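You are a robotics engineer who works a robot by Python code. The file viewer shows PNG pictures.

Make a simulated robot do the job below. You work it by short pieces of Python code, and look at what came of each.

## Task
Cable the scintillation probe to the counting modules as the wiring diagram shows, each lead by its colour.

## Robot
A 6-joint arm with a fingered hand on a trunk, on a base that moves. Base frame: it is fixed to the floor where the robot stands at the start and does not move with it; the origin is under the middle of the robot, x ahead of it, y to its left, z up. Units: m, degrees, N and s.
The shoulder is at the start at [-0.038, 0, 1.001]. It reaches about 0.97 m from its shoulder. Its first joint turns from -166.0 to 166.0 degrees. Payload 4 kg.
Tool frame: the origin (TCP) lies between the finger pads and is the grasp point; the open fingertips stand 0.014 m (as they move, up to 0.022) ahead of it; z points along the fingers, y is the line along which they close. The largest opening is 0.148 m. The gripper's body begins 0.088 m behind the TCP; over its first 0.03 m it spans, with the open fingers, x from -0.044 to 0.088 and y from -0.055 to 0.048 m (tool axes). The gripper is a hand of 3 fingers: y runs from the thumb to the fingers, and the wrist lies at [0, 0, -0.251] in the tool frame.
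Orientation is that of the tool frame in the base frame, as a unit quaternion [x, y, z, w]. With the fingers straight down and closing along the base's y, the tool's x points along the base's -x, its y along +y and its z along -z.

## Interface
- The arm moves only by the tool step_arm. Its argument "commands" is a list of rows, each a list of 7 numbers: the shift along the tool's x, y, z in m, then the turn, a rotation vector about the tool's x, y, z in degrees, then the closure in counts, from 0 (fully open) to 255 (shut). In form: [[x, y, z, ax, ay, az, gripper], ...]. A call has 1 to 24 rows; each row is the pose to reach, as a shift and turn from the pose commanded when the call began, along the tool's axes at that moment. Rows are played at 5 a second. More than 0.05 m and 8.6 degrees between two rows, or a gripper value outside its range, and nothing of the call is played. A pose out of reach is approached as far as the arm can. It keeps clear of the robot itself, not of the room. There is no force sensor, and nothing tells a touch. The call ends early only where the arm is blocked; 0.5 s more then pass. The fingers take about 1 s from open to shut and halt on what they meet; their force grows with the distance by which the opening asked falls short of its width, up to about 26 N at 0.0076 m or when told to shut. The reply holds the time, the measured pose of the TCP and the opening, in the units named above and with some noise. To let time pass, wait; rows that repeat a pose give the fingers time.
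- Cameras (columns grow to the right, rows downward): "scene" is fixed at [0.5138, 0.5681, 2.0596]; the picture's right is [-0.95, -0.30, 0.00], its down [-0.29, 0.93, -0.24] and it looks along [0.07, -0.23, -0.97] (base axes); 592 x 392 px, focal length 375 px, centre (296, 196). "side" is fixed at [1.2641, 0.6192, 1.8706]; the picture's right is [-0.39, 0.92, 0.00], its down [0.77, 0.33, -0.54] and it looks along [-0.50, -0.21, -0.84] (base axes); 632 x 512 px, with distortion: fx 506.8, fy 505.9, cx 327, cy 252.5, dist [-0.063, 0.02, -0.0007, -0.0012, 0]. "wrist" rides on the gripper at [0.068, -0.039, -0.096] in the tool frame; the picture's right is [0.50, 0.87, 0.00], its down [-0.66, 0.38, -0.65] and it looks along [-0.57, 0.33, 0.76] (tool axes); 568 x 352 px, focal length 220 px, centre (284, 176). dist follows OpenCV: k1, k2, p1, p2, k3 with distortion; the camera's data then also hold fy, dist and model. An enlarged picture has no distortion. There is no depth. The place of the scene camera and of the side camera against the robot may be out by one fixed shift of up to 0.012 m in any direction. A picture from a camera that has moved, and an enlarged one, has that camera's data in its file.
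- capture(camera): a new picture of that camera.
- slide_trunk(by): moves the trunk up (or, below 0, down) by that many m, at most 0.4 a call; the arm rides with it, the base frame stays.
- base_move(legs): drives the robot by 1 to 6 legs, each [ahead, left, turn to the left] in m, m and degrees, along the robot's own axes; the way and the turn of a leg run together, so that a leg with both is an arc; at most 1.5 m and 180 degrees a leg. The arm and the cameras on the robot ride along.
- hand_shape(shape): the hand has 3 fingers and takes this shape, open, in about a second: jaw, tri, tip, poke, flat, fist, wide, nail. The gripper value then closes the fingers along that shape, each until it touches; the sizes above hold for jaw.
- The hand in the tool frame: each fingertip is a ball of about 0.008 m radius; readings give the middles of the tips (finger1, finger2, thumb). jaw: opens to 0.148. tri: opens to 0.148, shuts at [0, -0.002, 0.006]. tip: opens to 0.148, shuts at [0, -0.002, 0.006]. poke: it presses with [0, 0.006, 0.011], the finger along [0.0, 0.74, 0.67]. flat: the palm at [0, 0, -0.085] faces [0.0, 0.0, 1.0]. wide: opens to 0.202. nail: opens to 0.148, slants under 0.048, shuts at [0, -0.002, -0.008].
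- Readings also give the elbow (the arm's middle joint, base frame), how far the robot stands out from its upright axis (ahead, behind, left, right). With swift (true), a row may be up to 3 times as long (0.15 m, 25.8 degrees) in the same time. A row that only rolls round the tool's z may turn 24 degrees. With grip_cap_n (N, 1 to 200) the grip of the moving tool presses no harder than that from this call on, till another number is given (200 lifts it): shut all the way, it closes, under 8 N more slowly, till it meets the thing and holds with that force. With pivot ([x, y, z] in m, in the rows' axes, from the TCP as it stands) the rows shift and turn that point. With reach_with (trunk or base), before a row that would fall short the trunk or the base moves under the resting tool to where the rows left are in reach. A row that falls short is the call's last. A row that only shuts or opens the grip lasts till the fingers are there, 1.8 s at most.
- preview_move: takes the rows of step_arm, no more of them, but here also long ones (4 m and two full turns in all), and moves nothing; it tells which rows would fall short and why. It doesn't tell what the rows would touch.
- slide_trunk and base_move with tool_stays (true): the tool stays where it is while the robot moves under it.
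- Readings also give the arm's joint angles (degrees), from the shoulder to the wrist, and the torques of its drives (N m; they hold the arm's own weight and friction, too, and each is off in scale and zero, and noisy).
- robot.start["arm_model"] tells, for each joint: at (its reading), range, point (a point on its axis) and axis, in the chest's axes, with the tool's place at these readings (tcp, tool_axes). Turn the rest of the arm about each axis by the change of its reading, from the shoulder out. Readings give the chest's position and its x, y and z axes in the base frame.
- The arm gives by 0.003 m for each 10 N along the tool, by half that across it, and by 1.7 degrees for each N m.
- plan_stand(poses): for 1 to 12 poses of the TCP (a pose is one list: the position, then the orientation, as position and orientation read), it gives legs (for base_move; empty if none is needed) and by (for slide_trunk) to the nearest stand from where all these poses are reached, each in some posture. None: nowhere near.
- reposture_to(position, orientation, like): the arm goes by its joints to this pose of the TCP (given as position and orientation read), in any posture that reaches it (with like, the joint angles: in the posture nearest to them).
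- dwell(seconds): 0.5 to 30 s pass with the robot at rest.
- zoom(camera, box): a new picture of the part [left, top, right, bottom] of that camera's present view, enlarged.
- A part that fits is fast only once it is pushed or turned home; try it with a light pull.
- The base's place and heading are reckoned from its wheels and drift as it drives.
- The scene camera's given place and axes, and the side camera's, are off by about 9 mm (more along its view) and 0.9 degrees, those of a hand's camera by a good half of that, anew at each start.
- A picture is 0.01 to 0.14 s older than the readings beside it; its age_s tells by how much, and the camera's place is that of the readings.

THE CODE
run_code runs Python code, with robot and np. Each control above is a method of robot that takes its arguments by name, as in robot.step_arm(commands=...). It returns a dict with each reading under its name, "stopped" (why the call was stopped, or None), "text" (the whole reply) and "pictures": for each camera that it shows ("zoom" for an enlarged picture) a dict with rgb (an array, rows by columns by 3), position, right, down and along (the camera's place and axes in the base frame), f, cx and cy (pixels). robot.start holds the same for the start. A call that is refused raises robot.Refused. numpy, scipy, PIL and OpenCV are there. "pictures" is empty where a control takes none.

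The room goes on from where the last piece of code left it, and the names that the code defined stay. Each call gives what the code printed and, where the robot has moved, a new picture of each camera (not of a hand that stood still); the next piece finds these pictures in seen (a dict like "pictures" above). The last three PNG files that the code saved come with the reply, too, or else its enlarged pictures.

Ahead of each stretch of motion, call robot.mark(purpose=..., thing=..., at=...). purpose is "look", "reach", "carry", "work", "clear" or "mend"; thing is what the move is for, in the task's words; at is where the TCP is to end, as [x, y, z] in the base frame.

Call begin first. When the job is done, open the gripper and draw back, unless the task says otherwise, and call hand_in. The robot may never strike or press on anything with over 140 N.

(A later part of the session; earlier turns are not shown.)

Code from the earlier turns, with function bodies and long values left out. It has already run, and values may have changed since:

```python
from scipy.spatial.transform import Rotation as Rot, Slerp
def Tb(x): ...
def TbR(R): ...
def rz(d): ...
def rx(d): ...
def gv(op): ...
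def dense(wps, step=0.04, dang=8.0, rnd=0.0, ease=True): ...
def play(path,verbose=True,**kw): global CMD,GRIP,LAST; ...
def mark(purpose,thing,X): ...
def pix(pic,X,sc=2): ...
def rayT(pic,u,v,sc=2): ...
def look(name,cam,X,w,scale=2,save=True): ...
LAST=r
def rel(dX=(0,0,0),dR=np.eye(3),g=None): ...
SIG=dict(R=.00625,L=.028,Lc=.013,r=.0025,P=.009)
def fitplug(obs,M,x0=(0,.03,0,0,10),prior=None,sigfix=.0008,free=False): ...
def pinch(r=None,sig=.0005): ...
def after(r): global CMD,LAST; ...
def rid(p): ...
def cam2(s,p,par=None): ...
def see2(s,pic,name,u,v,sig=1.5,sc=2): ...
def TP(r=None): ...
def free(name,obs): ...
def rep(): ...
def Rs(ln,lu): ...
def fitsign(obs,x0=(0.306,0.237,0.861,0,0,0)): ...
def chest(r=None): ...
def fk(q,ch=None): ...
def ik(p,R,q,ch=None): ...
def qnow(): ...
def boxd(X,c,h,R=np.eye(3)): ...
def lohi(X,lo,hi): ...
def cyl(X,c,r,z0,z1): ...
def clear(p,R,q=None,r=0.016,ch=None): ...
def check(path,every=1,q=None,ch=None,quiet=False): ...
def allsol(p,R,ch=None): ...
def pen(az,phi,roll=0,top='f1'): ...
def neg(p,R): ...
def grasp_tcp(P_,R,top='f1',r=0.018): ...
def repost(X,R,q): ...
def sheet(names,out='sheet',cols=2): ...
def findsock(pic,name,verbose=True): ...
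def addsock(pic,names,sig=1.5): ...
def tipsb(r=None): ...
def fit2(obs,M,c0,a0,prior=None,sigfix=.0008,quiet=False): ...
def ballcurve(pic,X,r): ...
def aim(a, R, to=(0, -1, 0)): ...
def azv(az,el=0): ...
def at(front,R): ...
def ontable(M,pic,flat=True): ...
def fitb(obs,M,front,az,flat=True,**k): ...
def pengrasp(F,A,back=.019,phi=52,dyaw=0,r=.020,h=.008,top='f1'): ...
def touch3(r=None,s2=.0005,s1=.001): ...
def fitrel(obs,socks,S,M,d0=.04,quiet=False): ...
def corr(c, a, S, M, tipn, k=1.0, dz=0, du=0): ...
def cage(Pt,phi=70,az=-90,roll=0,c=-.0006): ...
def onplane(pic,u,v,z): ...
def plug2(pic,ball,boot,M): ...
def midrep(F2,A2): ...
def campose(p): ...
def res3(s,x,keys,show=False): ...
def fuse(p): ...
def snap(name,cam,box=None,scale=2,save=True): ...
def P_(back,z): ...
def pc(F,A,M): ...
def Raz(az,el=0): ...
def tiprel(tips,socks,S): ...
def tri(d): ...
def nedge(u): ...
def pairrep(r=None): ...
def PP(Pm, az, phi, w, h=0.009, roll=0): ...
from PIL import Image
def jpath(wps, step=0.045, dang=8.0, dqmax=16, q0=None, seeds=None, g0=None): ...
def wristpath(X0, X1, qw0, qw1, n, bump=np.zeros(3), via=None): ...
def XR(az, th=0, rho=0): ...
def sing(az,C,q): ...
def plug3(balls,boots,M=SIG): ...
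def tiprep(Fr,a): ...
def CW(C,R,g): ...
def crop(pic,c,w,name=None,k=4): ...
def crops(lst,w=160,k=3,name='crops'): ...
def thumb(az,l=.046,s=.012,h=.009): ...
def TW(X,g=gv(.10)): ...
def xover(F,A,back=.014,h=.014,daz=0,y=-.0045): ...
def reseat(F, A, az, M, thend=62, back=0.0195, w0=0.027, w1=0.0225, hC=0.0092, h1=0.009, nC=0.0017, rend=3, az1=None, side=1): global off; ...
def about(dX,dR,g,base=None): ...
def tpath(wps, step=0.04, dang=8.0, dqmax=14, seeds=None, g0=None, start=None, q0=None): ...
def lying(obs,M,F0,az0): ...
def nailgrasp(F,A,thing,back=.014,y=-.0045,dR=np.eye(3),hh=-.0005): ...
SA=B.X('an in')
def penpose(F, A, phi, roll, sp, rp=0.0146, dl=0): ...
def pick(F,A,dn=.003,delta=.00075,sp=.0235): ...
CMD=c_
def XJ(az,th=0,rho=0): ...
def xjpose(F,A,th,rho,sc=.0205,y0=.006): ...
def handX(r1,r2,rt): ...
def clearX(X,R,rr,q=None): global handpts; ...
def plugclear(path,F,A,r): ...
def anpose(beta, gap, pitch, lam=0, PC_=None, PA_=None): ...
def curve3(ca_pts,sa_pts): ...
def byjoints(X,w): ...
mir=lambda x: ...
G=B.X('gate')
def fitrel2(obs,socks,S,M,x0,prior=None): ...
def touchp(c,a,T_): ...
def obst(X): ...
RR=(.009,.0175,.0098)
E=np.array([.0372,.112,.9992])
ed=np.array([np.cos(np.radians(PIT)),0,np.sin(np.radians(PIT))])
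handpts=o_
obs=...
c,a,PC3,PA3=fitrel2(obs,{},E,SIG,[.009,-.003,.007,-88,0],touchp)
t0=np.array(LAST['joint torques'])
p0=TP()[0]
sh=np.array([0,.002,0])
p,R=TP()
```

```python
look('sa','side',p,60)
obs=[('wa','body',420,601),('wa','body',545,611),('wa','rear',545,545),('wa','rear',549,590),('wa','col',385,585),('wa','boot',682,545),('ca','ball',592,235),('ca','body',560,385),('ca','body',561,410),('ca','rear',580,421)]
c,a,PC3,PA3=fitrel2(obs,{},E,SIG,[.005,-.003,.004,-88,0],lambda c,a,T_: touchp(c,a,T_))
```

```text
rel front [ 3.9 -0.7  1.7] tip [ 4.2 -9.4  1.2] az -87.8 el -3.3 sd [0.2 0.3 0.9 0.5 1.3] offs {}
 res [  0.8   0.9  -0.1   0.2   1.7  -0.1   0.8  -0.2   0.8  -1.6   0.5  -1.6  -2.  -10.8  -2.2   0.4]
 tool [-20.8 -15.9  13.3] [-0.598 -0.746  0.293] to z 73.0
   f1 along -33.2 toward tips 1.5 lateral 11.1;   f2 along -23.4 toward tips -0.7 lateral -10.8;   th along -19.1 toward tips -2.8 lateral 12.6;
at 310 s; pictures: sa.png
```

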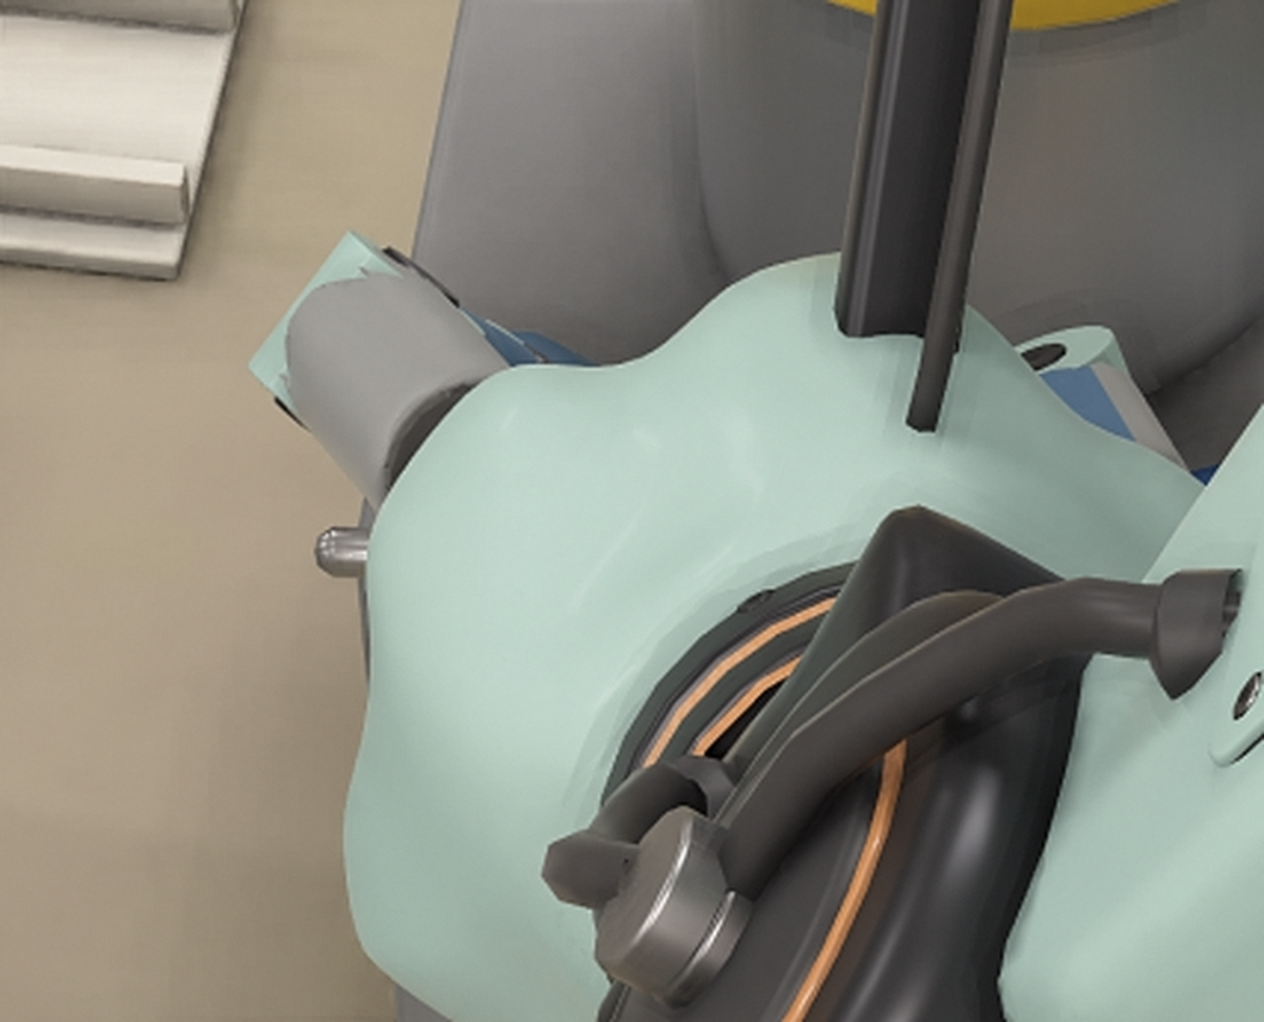

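```python
obs=[('wa','body',420,601),('wa','body',545,611),('wa','rear',545,545),('wa','rear',549,590),('wa','col',385,585),('wa','boot',682,545),('ca','ball',592,235),('ca','body',560,385),('ca','body',561,410),('sa','ball',339,552)]
c,a,PC,PA=fitrel2(obs,{},E,SIG,[.005,-.003,.004,-88,0],touchp)
for beta,gap,lam in ((0,.004,0),(0,0,0),(3,0,0),(3,-.004,0),(5,-.004,0),(0,-.005,5),(0,-.005,8),(0,-.0088,8),(0,-.0088,11)):
    X,R_=anpose(beta,gap,21,lam); c_=clearX(X,R_,RR); print(beta,gap,lam,'alpha %.0f'%np.degrees(np.arccos(-R_[1,2])),X.round(3),{k:c_[k] for k in ('table','bin','probe','gcord')})
X0_,R0_=anpose(0,0,21); off=np.array([0,.0012,.0018]); Xc,Rc=Tb(CMD[0]),TbR(CMD[1])
wps=[(Xc+ed*.016,Rc,255),(Xc+ed*.026+[0,-.022,0],Rc,255),(np.array([.064,.080,1.003]),Rot.from_matrix([Rc,R0_]).mean().as_matrix(),255),(X0_+off+[.04,.016,.035],rz(-3)@R0_,255),(X0_+off+[.022,.010,.016],rz(-3)@R0_,255),(X0_+off+[.008,.0065,.004],rz(-1)@R0_,255)]
path=tpath(wps,step=.016,dang=5); o_=handpts; handpts=lambda r: handX(*RR); check(path,20); handpts=o_
for X,R_,g in path: c_=clearX(X-off,R_,RR); print(X.round(3),c_['bin'],c_['probe'],'plug',round(1e3*obst(np.array([X-off+R_@(PC+PA*s) for s in (.005,-.01,-.027)]))['probe'].min()-6.25))
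```

```text
rel front [3.8 0.  3.5] tip [ 4.  -8.8  2.9] az -88.7 el -4.0 sd [0.2 0.3 0.5 0.4 1. ] offs {}
 res [ 1.6  0.9 -0.5 -0.3  1.4  0.1  1.6 -0.4  0.3 -1.1  0.4 -2.6 -3.1  1.1 -1.8 -0.6 -0.4 -1.6]
 tool [-19.4 -16.4  12.2] [-0.594 -0.741  0.312] to z 71.8
   f1 along -32.3 toward tips 3.2 lateral 9.7;   f2 along -22.6 toward tips 0.7 lateral -12.2;   th along -18.3 toward tips -1.4 lateral 11.2;
0 0.004 0 alpha 72 [0.002 0.04  0.92 ] {'table': (20, 'f150'), 'bin': (7, 'f270'), 'probe': (3, 'f30'), 'gcord': (4, 'palm')}
0 0 0 alpha 72 [0.002 0.036 0.92 ] {'table': (20, 'f150'), 'bin': (3, 'f270'), 'probe': (6, 'f30'), 'gcord': (3, 'palm')}
3 0 0 alpha 69 [0.    0.036 0.919] {'table': (19, 'f150'), 'bin': (6, 'f270'), 'probe': (3, 'f30'), 'gcord': (5, 'palm')}
3 -0.004 0 alpha 69 [0.    0.032 0.919] {'table': (19, 'f150'), 'bin': (2, 'f270'), 'probe': (7, 'f30'), 'gcord': (4, 'palm')}
5 -0.004 0 alpha 67 [-0.001  0.032  0.919] {'table': (18, 'f150'), 'bin': (4, 'f270'), 'probe': (5, 'f30'), 'gcord': (6, 'palm')}
0 -0.005 5 alpha 67 [0.001 0.032 0.92 ] {'table': (19, 'f150'), 'bin': (3, 'f270'), 'probe': (6, 'f30'), 'gcord': (5, 'palm')}
0 -0.005 8 alpha 64 [0.001 0.032 0.919] {'table': (19, 'f150'), 'bin': (6, 'f270'), 'probe': (3, 'f30'), 'gcord': (7, 'palm')}
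0 -0.0088 8 alpha 64 [0.001 0.028 0.919] {'table': (19, 'f150'), 'bin': (2, 'f270'), 'probe': (6, 'f30'), 'gcord': (6, 'palm')}
0 -0.0088 11 alpha 61 [0.001 0.028 0.919] {'table': (19, 'f150'), 'bin': (5, 'f270'), 'probe': (2, 'f30'), 'gcord': (8, 'palm')}
0 [0.042 0.141 1.014] [  0.  29. 114. -85.  50. -83.] dq 1 
13 [0.01  0.044 0.925] [  0.  57.  88. -95.  64. -76.] dq 2 
rows 14 max dq 4 {'table': (26, 'f150', 13), 'bin': (10, 'f270', 12), 'diag': (20, 'f270', 11), 'probe': (1, 'f30', 13), 'sign': (109, 'fore', 7), 'green': (15, 'palm', 13), 'gcord': (6, 'palm', 13)}
[0.042 0.141 1.014] (119, 'f270') (3, 'tip') plug 0
[0.053 0.137 1.022] (118, 'f270') (12, 'tip') plug 14
[0.056 0.123 1.025] (106, 'f270') (16, 'tip') plug 19
[0.06  0.109 1.023] (92, 'f270') (16, 'tip') plug 21
[0.062 0.096 1.016] (78, 'f270') (14, 'tip') plug 22
[0.064 0.084 1.007] (65, 'f270') (15, 'f30') plug 29
[0.063 0.074 0.996] (51, 'f270') (16, 'f30') plug 36
[0.058 0.067 0.985] (39, 'f270') (16, 'f30') plug 40
[0.052 0.06  0.973] (29, 'f270') (15, 'f30') plug 44
[0.045 0.055 0.961] (19, 'f270') (13, 'f30') plug 48
[0.036 0.051 0.949] (14, 'f270') (10, 'f30') plug 52
[0.026 0.048 0.939] (11, 'f270') (4, 'f30') plug 55
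[0.015 0.045 0.93 ] (9, 'f270') (3, 'f30') plug 58
[0.01  0.044 0.925] (8, 'f270') (2, 'f30') plug 59
at 310 s; pictures: none, as the robot has not moved
```

```python
wps=[(Xc+ed*.016,Rc,255),(Xc+ed*.026+[0,-.022,0],Rc,255),(np.array([.064,.080,1.003]),Rot.from_matrix([Rc,R0_]).mean().as_matrix(),255),(X0_+off+[.04,.014,.035],rz(-3)@R0_,255),(X0_+off+[.021,.0075,.015],rz(-3)@R0_,255),(X0_+off+[.006,.005,.003],rz(-2)@R0_,255)]
path=tpath(wps,step=.016,dang=5)
for X,R_,g in path[-4:]: c_=clearX(X-off,R_,RR); print(X.round(3),c_['bin'],c_['probe'])
mark('carry','blue lead',X0_)
play(path); pairrep()
snap('wb','wrist',[194,120,354,219]); look('sb','side',SA+[.015,.03,0.01],70); look('ca','scene',SA+[.02,.05,0],90)
print(pix('wb',G).round(0),pix('sb',G).round(0),pix('ca',SA).round(0))
```

```text
[0.035 0.048 0.948] (11, 'f270') (11, 'f30')
[0.025 0.045 0.938] (8, 'f270') (6, 'f30')
[0.013 0.043 0.928] (6, 'f270') (6, 'f30')
[0.008 0.042 0.924] (6, 'f270') (4, 'f30')
t 313.0 stopped None TCP [0.0079 0.0399 0.9221] z [-0.8956 -0.281  -0.3448] yaz 88.1 w 0.0089
  cmd-meas mm [-0.101   2.5623  2.3332] deg [-0.1884  0.2205 -0.0629]
  tips [[0.008, 0.0023, 0.0051], [-0.016, 0.0078, 0.0073], [-0.0001, -0.0101, 0.0051]] q [0.2, 57.5, 0.0, 86.3, -93.5, 64.4, -77.2] tau [-1.05, -27.37, -0.47, -4.0, -0.61, 0.56, 0.09]
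h [64.1 43.8 67. ] pair dist 24.0 r [ 8.3 17.8 10.1] z [5.1 7.3 5.1] w 0.0089
[ 88. 763.] [376. 744.] [674. 200.]
at 313 s; pictures: scene, wrist, side, wb.png, sb.png, ca.png
```

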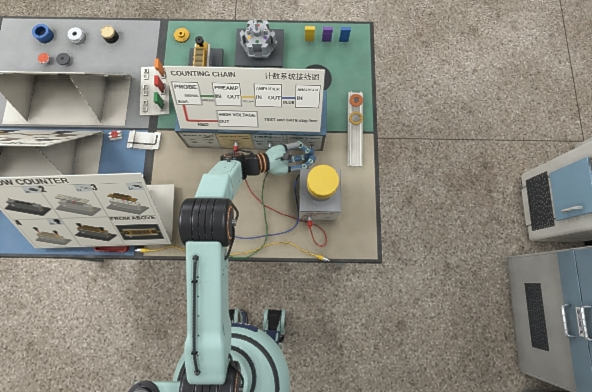

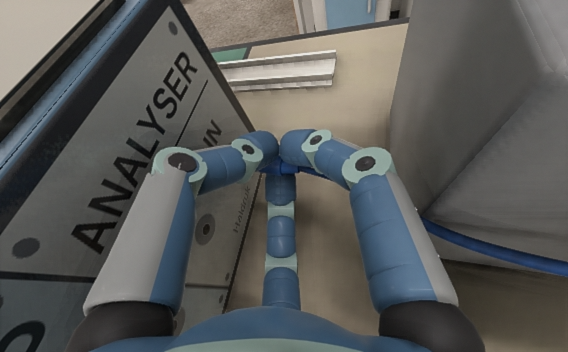

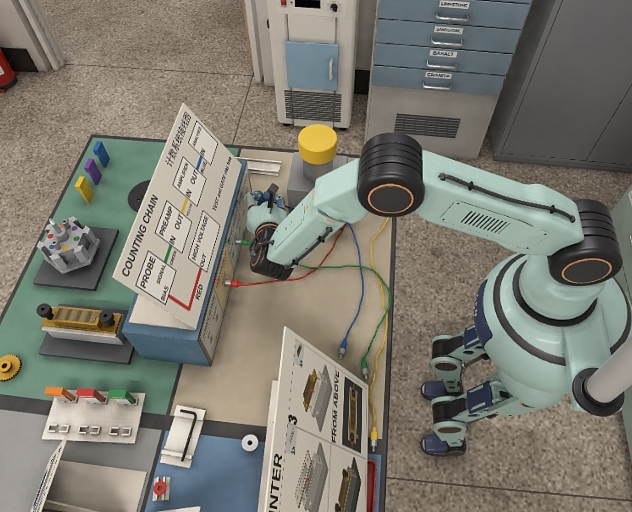

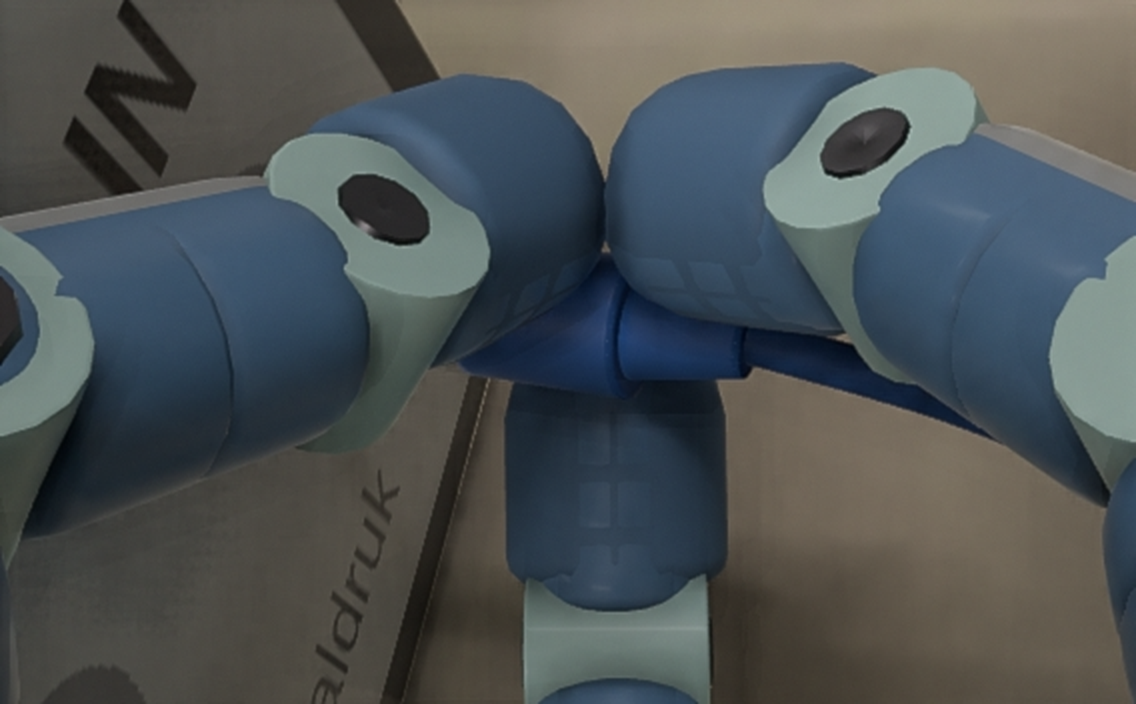

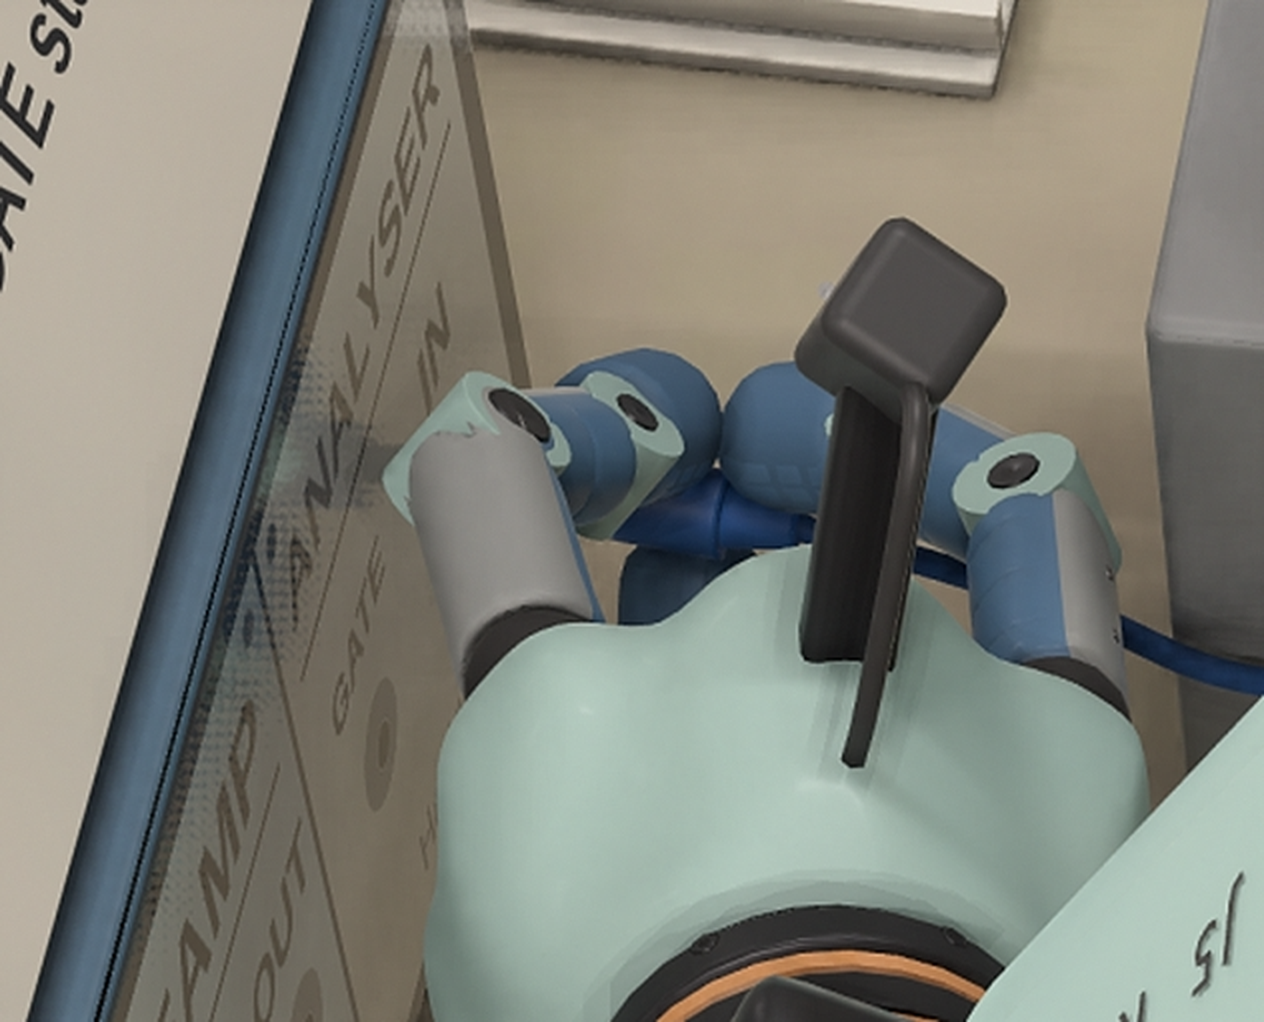

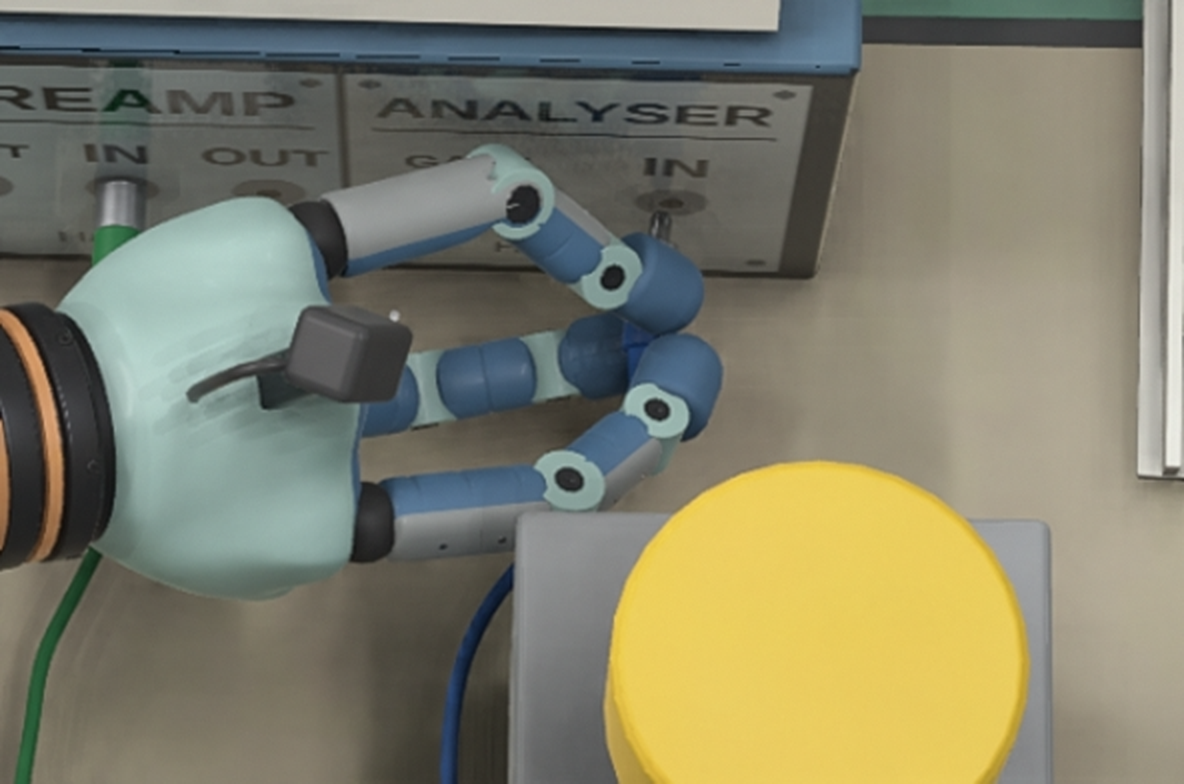

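```python
snap('wc','wrist',[176,200,236,237]); print(pix('wc',G).round(0))
crops([('ca',(660,225))],w=120,k=8,name='c1'); crops([('sb',(715,515)),('wb',(620,340))],w=260,k=3,name='c2')
```

```text
[575. 521.]
at 313 s; pictures: wc.png, c1.png, c2.png
```

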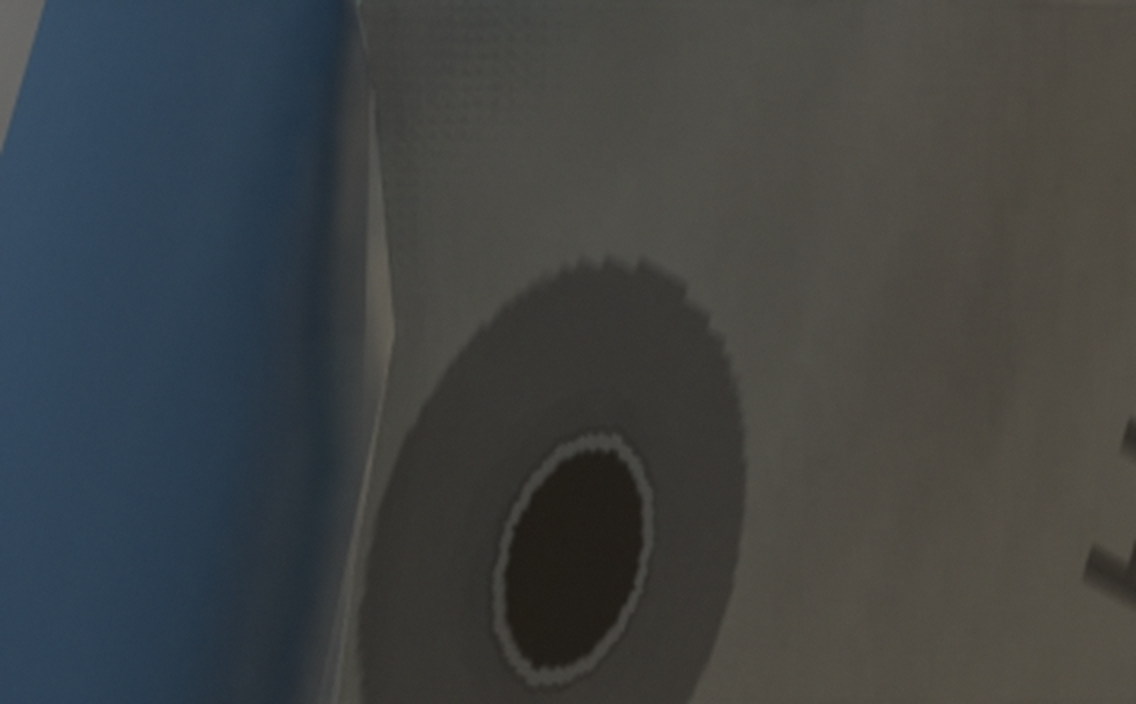

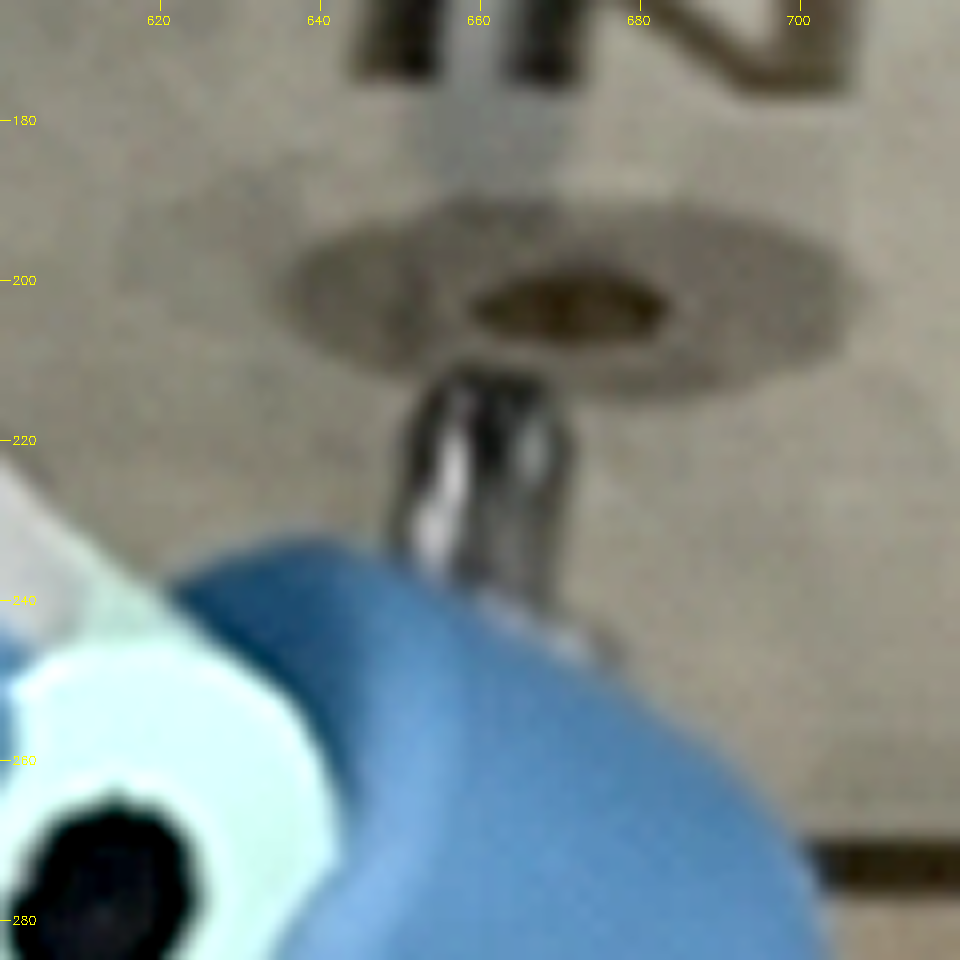

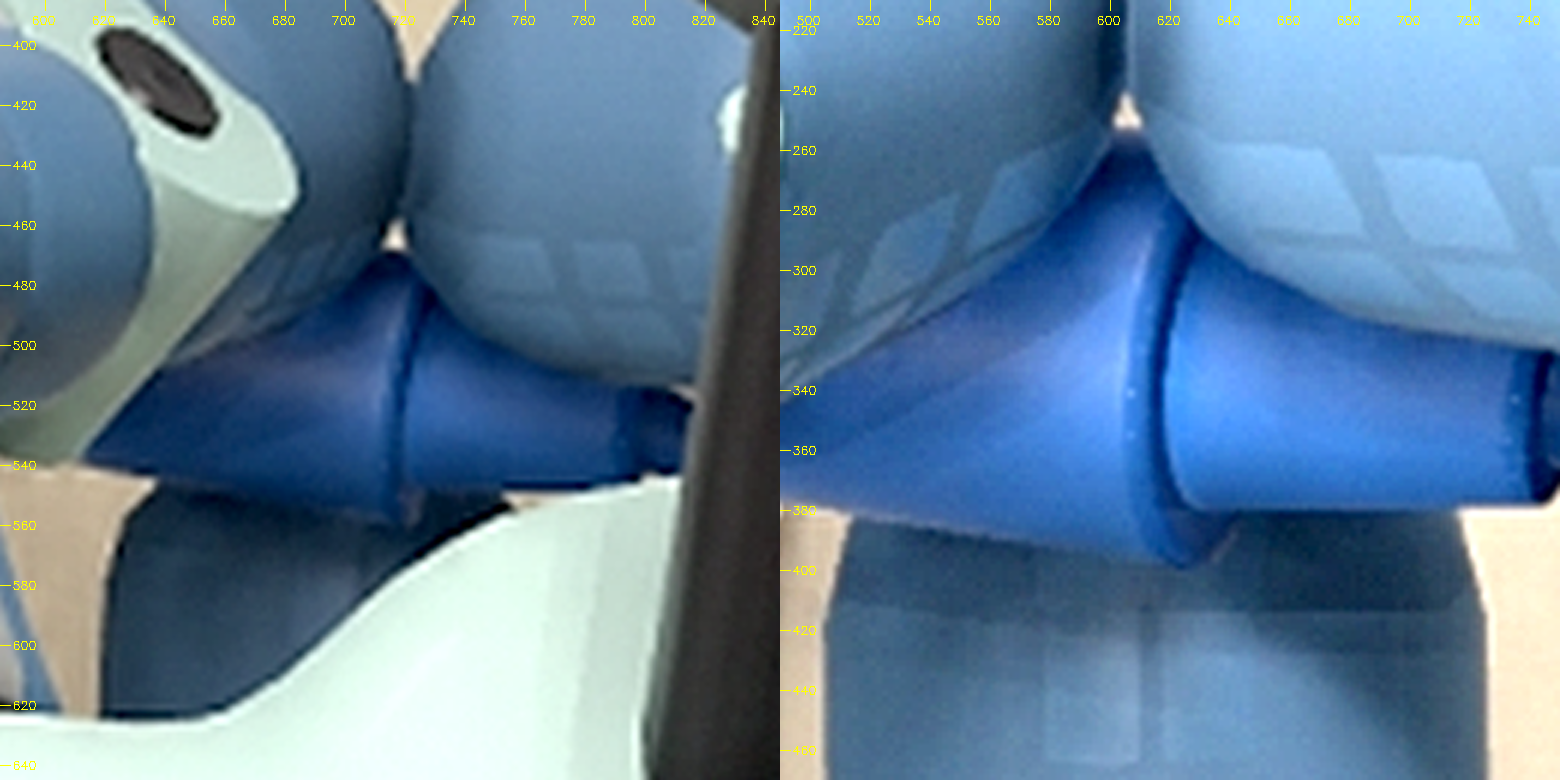

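```python
o,d=rayT('wc',573,560); uvG=pix('wb',o+d*np.linalg.norm(G-o)); print(uvG)
obs=[('wb','body',492,378),('wb','body',600,394),('wb','body',606,254),('wb','rear',616,340),('wb','rear',620,305),('wb','rear',620,378),('wb','boot',746,348),
('sb','body',620,541),('sb','body',700,557),('sb','body',717,469),('sb','rear',720,515),('sb','boot',798,522),('ca','ball',661.2,221),('ca','pin',649,233),('ca','pin',670,233)]
socks={'wb':(G,tuple(uvG)),'sb':(G,(381,745)),'ca':(SA,(671.2,202.8))}
c,a,PC2,PA2=fitrel2(obs,socks,SA,SIG,[.003,.012,.002,-97,0],touchp)
oo,dd=rayT('ca',671.2,202.8); w_=SA-oo; of_=w_-dd*(w_@dd); b_=SA+c+a*.0063; print('mirror pred',pix('ca',(b_*[1,-1,1])-of_))
```

```text
[ 87.0662 777.9311]
rel front [ 3.1 11.7  1.2] tip [2.4 3.  1.8] az -94.1 el 3.8 sd [0.2 0.2 0.5 0.6 1. ] offs {'wb': array([-1.1, -0.2,  0.3]), 'sb': array([ 0.1, -0.6,  0.1]), 'ca': array([-0.6, -0.6,  0.3])}
 res [ 0.1 -0.5 -0.9 -0.5  0.2 -2.  -1.4  2.3  0.1  0.1  0.3 -1.2 -0.9  2.3  0.8 -2.   0.6  0.1 -0.1  0.1  0.3 -1.7  0.7]
 tool [-19.3 -16.9  15.8] [-0.529 -0.785  0.321] to z 71.3
   f1 along -33.0 toward tips -0.2 lateral 11.9;   f2 along -23.9 toward tips -0.9 lateral -11.1;   th along -19.0 toward tips -4.9 lateral 12.1;
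mirror pred [661.1445 179.1448]
at 313 s; pictures: none, as the robot has not moved
```

```python
def movetip(c,a,S,M,tipn,dR,du=0,dz=0):
    p,R=TP(); ball=S+c+a*(M['P']-M['r']); pn=S+[du,tipn+M['r'],dz]+dR@(p-ball); return rel(pn-p,dR)
dR=rz(4)@rx(2.0); print((dR@a).round(3))
w=movetip(c,a,SA,SIG,.0015,dR); print(clearX(w[0]-(Tb(CMD[0])-TP()[0]),w[1],RR))
play(dense([w],step=.003,dang=2.3)); pairrep()
snap('wb','wrist',[184,130,354,235]); look('sb','side',SA+[.015,.03,0.01],70); look('ca','scene',SA+[.02,.05,0],90,save=True)
print(pix('wb',G).round(0),pix('sb',G).round(0)); crops([('ca',(665,215))],w=120,k=8,name='c1')
```

```text
[-0.002 -1.     0.031]
{'table': (22, 'f150'), 'bin': (5, 'f270'), 'diag': (25, 'f270'), 'probe': (4, 'f30'), 'sign': (183, 'wrist'), 'green': (17, 'palm'), 'gcord': (6, 'palm')}
t 313.7 stopped None TCP [0.0031 0.0388 0.9219] z [-0.8761 -0.3298 -0.3516] yaz 92.1 w 0.0097
  cmd-meas mm [-0.4012  2.3441  2.0901] deg [0.0336 0.1121 0.0917]
  tips [[0.0083, 0.0037, 0.0051], [-0.0147, 0.0093, 0.0066], [-0.0001, -0.0101, 0.0051]] q [1.2, 56.3, 0.0, 89.4, -98.0, 61.9, -76.8] tau [-0.01, -27.17, -0.5, -3.77, -0.55, 0.57, 0.12]
h [63.3 43.6 66.6] pair dist 24.3 r [ 9.1 17.4 10.1] z [5.1 6.6 5.1] w 0.0097
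[ 94. 674.] [376. 744.]
at 314 s; pictures: scene, wrist, side, sb.png, ca.png, c1.png
```

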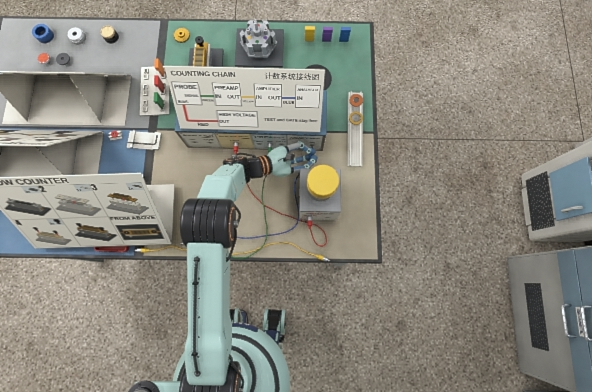

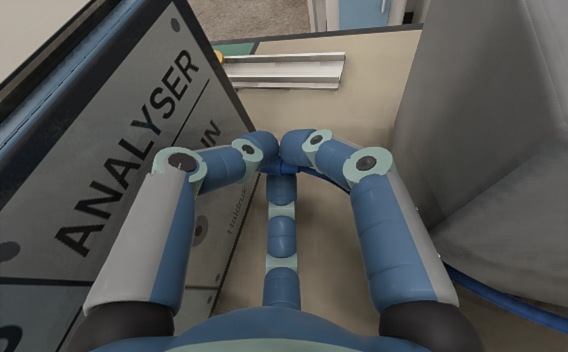

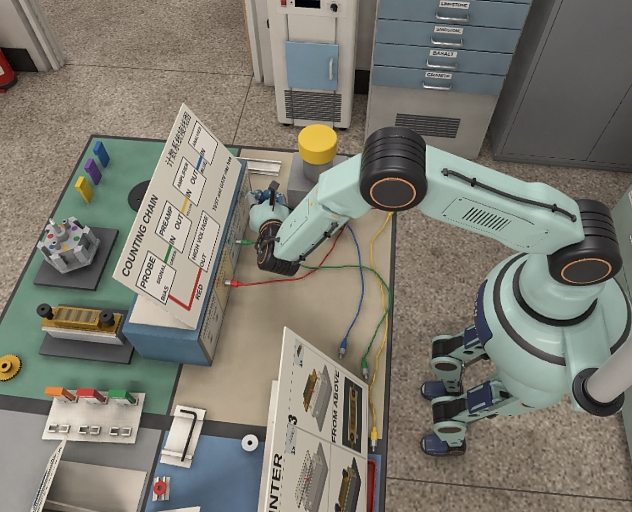

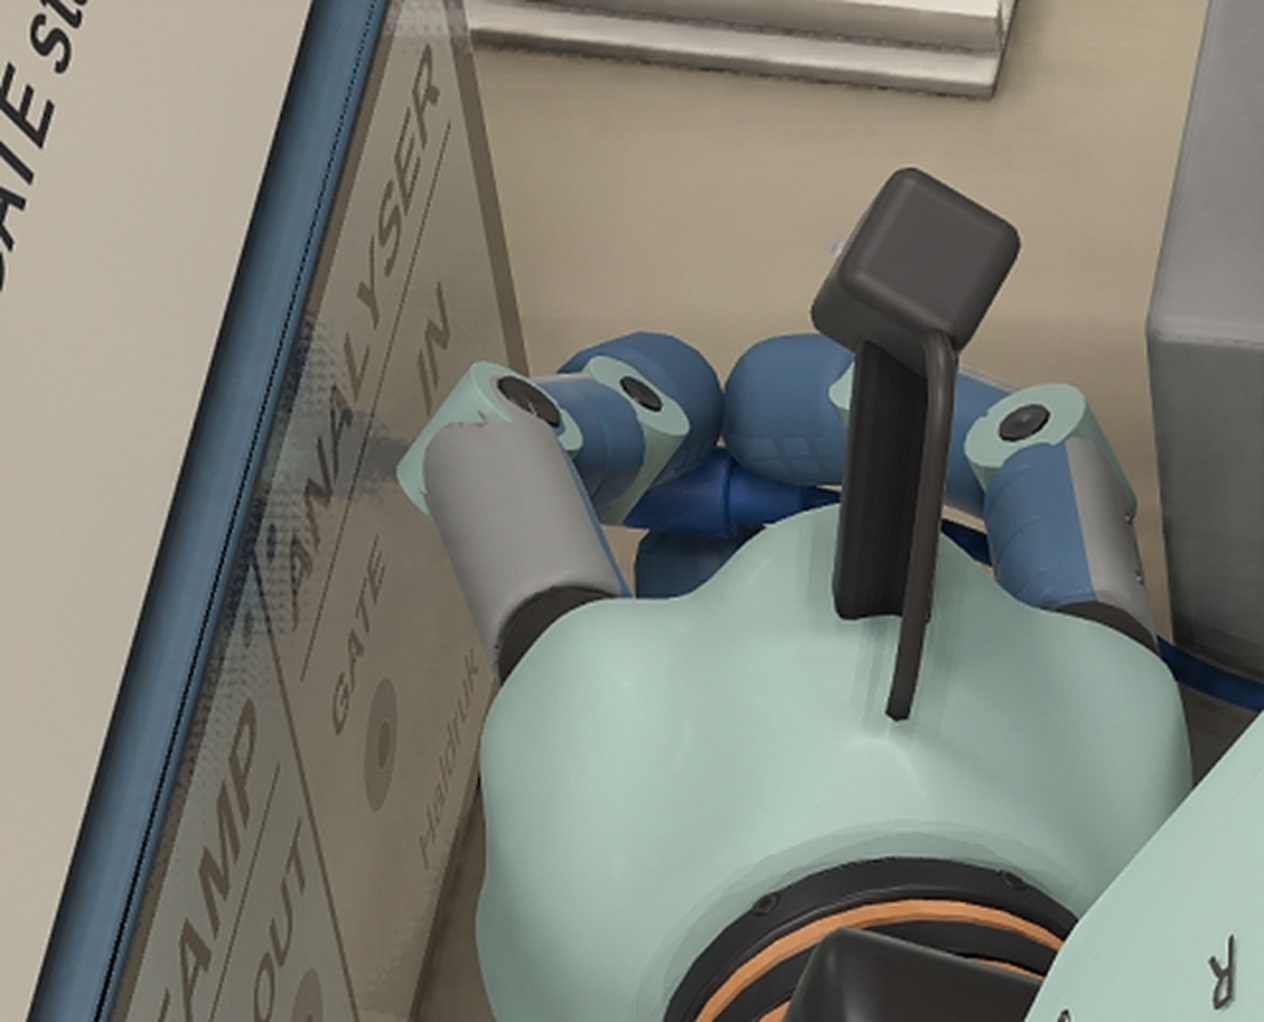

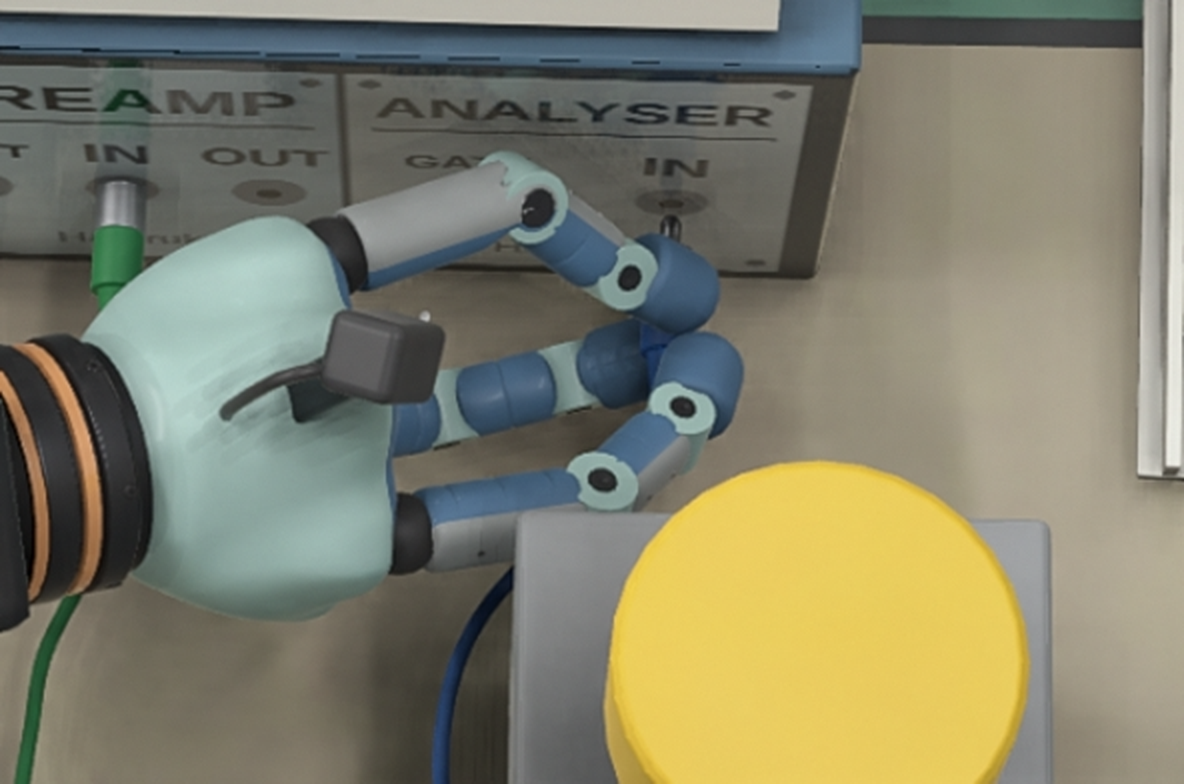

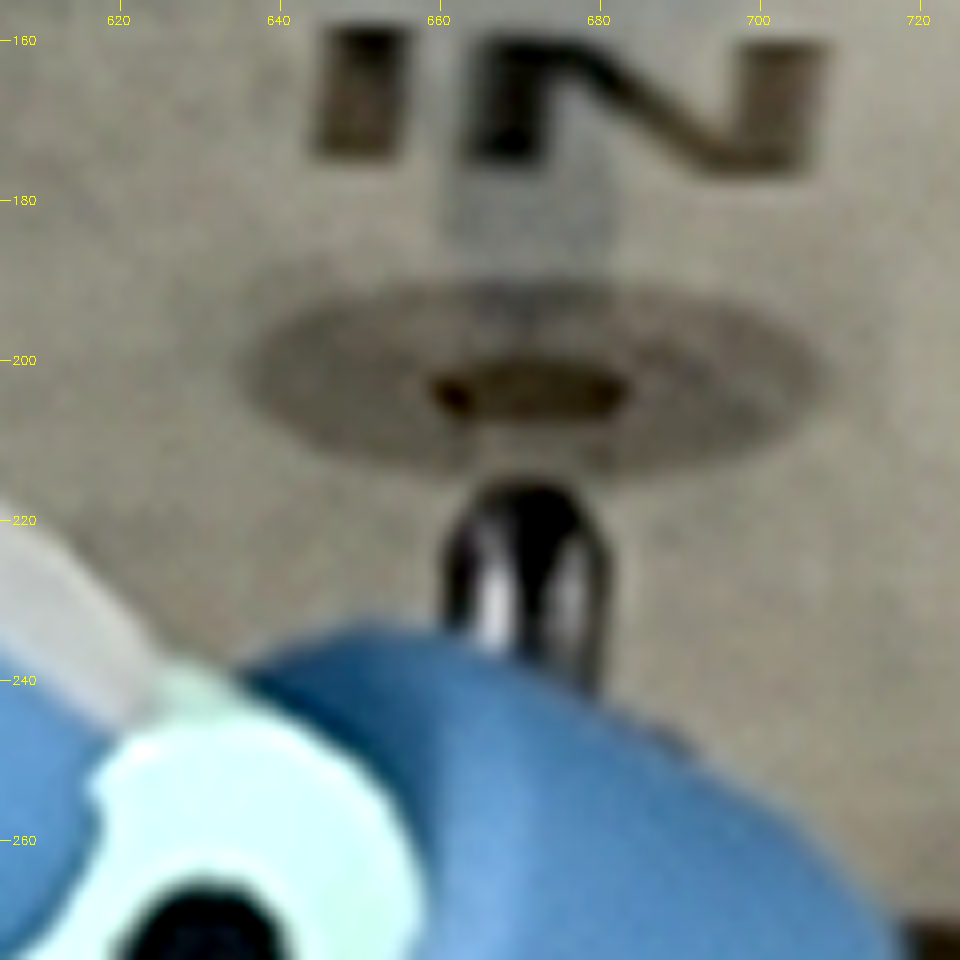

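```python
crops([('sb',(720,500)),('wb',(650,260))],w=260,k=3,name='c2'); Image.open('wb.png').save('wb2.png')
```

```text
at 314 s; pictures: c2.png, wb2.png
```

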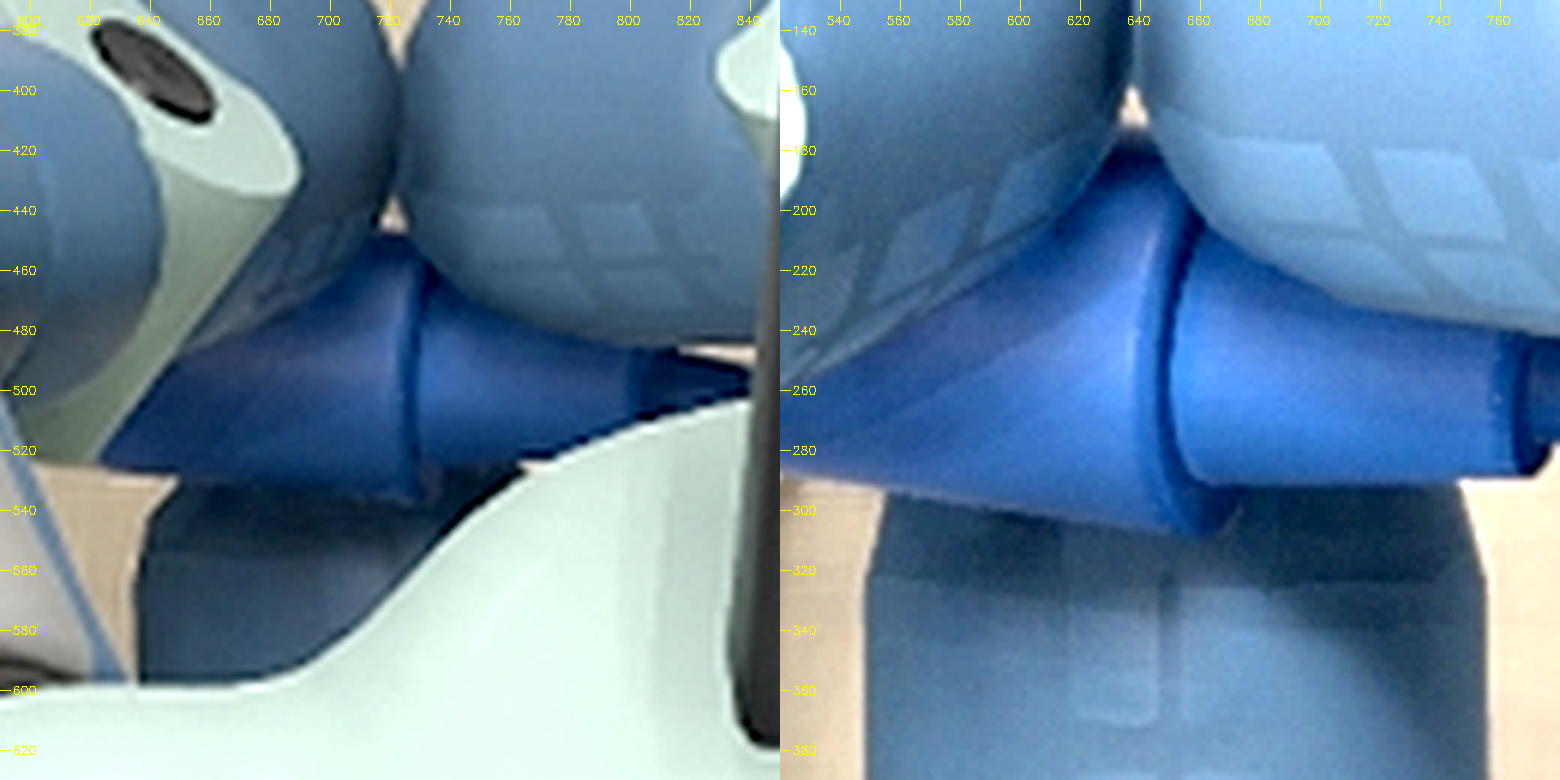

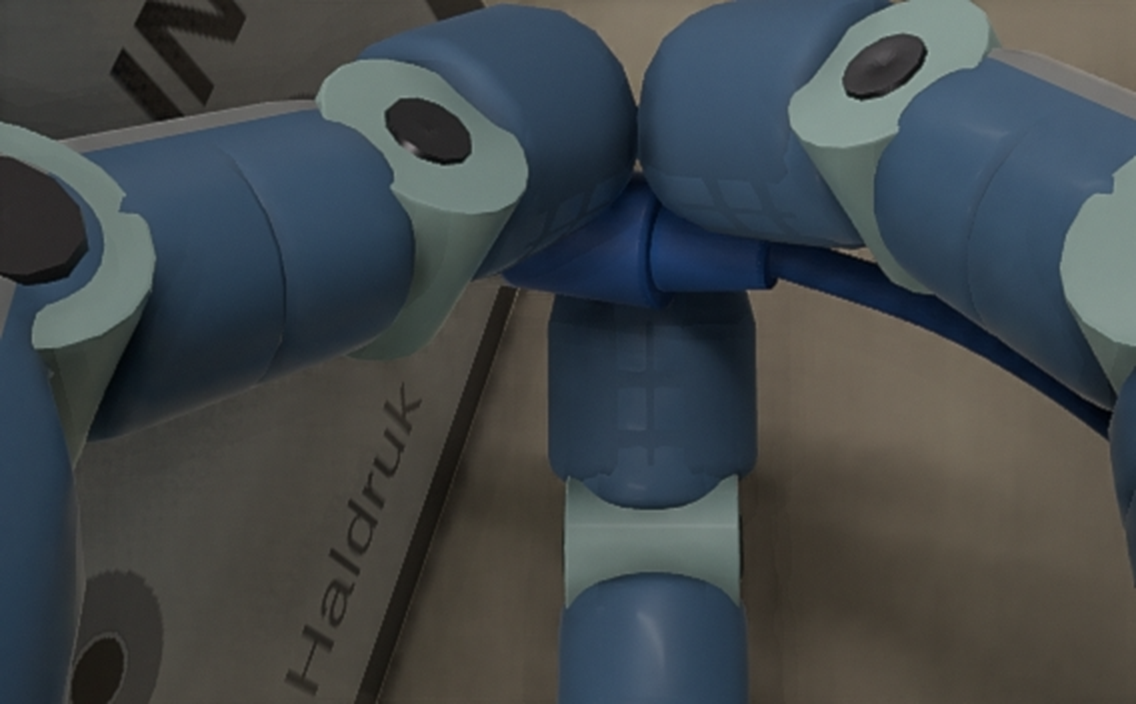

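```python
obs=[('wb','body',525,288),('wb','body',635,305),('wb','body',638,173),('wb','rear',648,255),('wb','rear',653,220),('wb','rear',652,290),('wb','boot',770,260),
('sb','body',625,525),('sb','body',715,536),('sb','body',722,448),('sb','rear',728,495),('sb','boot',806,498),('ca','ball',670.8,225),('ca','pin',660,230),('ca','pin',681,232)]
socks={'wb':(G,(97,673)),'sb':(G,(381,745)),'ca':(SA,(671.2,202.8))}
c,a,PC2,PA2=fitrel2(obs,socks,SA,SIG,[.0,.012,.0,-90,0],touchp)
b_=SA+c+a*.0063; print('mirror pred',pix('ca',(b_*[1,-1,1])-of_))
```

```text
rel front [ 0.3 12.  -0.5] tip [ 0.   3.2 -0.4] az -91.7 el 0.6 sd [0.2 0.2 0.5 0.5 0.9] offs {'wb': array([ 0.2, -0.1,  0.1]), 'sb': array([ 0.1, -0.6,  0.1]), 'ca': array([-0.6, -0.6,  0.3])}
 res [ 1.  -0.  -2.2 -0.5 -0.2 -1.8 -1.2  3.6 -0.5 -0.8 -0.8 -0.7 -1.1  1.7  1.  -1.5  0.4  0.3 -0.1 -0.1  0.6 -1.7 -0.2]
 tool [-19.  -16.5  14.4] [-0.534 -0.769  0.352] to z 69.4
   f1 along -33.4 toward tips 2.6 lateral 11.0;   f2 along -24.9 toward tips 1.0 lateral -11.1;   th along -18.3 toward tips -3.1 lateral 11.9;
mirror pred [670.9559 181.4385]
at 314 s; pictures: none, as the robot has not moved
```

```python
t0=np.array(LAST['joint torques']); p0=TP()[0]
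mark('work','blue lead',p0+[0,-.012,0])
path=[movetip(c+[0,0,-.0002],a,SA,SIG,tn,rz(yw)) for tn,yw in ((.0012,.6),(-.001,1.3),(-.0032,2.2),(-.0052,3))]
o_=Tb(CMD[0])-p0; print(clearX(path[-1][0]-o_,path[-1][1],RR))
play(path); pairrep(); print('moved',((TP()[0]-p0)*1e3).round(1),'dtau',(np.array(LAST['joint torques'])-t0).round(1))
snap('wb','wrist',[184,130,354,235]); look('sb','side',SA+[.015,.03,0.01],70); look('ca','scene',SA+[.02,.05,0],90,save=True)
```

```text
{'table': (21, 'f150'), 'bin': (0, 'f270'), 'diag': (22, 'f270'), 'probe': (8, 'f30'), 'sign': (188, 'wrist'), 'green': (18, 'palm'), 'gcord': (8, 'palm')}
t 314.9 stopped None TCP [-0.0001  0.0321  0.9241] z [-0.8573 -0.3756 -0.3521] yaz 95.2 w 0.0086
  cmd-meas mm [0.9148 0.6633 0.5123] deg [-0.0185  0.1288  0.0471]
  tips [[0.0083, 0.0037, 0.0051], [-0.0152, 0.0105, 0.0061], [0.0001, -0.0095, 0.0046]] q [2.0, 55.8, 0.0, 90.4, -101.7, 60.2, -76.1] tau [-1.61, -27.44, -0.37, -4.75, -1.6, 0.22, 0.12]
h [65.5 44.9 68.7] pair dist 25.2 r [ 9.1 18.5  9.5] z [5.1 6.1 4.6] w 0.0086
moved [-3.4 -7.8  3.5] dtau [-1.6 -0.3  0.1 -1.  -1.  -0.4  0. ]
at 315 s; pictures: scene, wrist, side, wb.png, sb.png, ca.png
```

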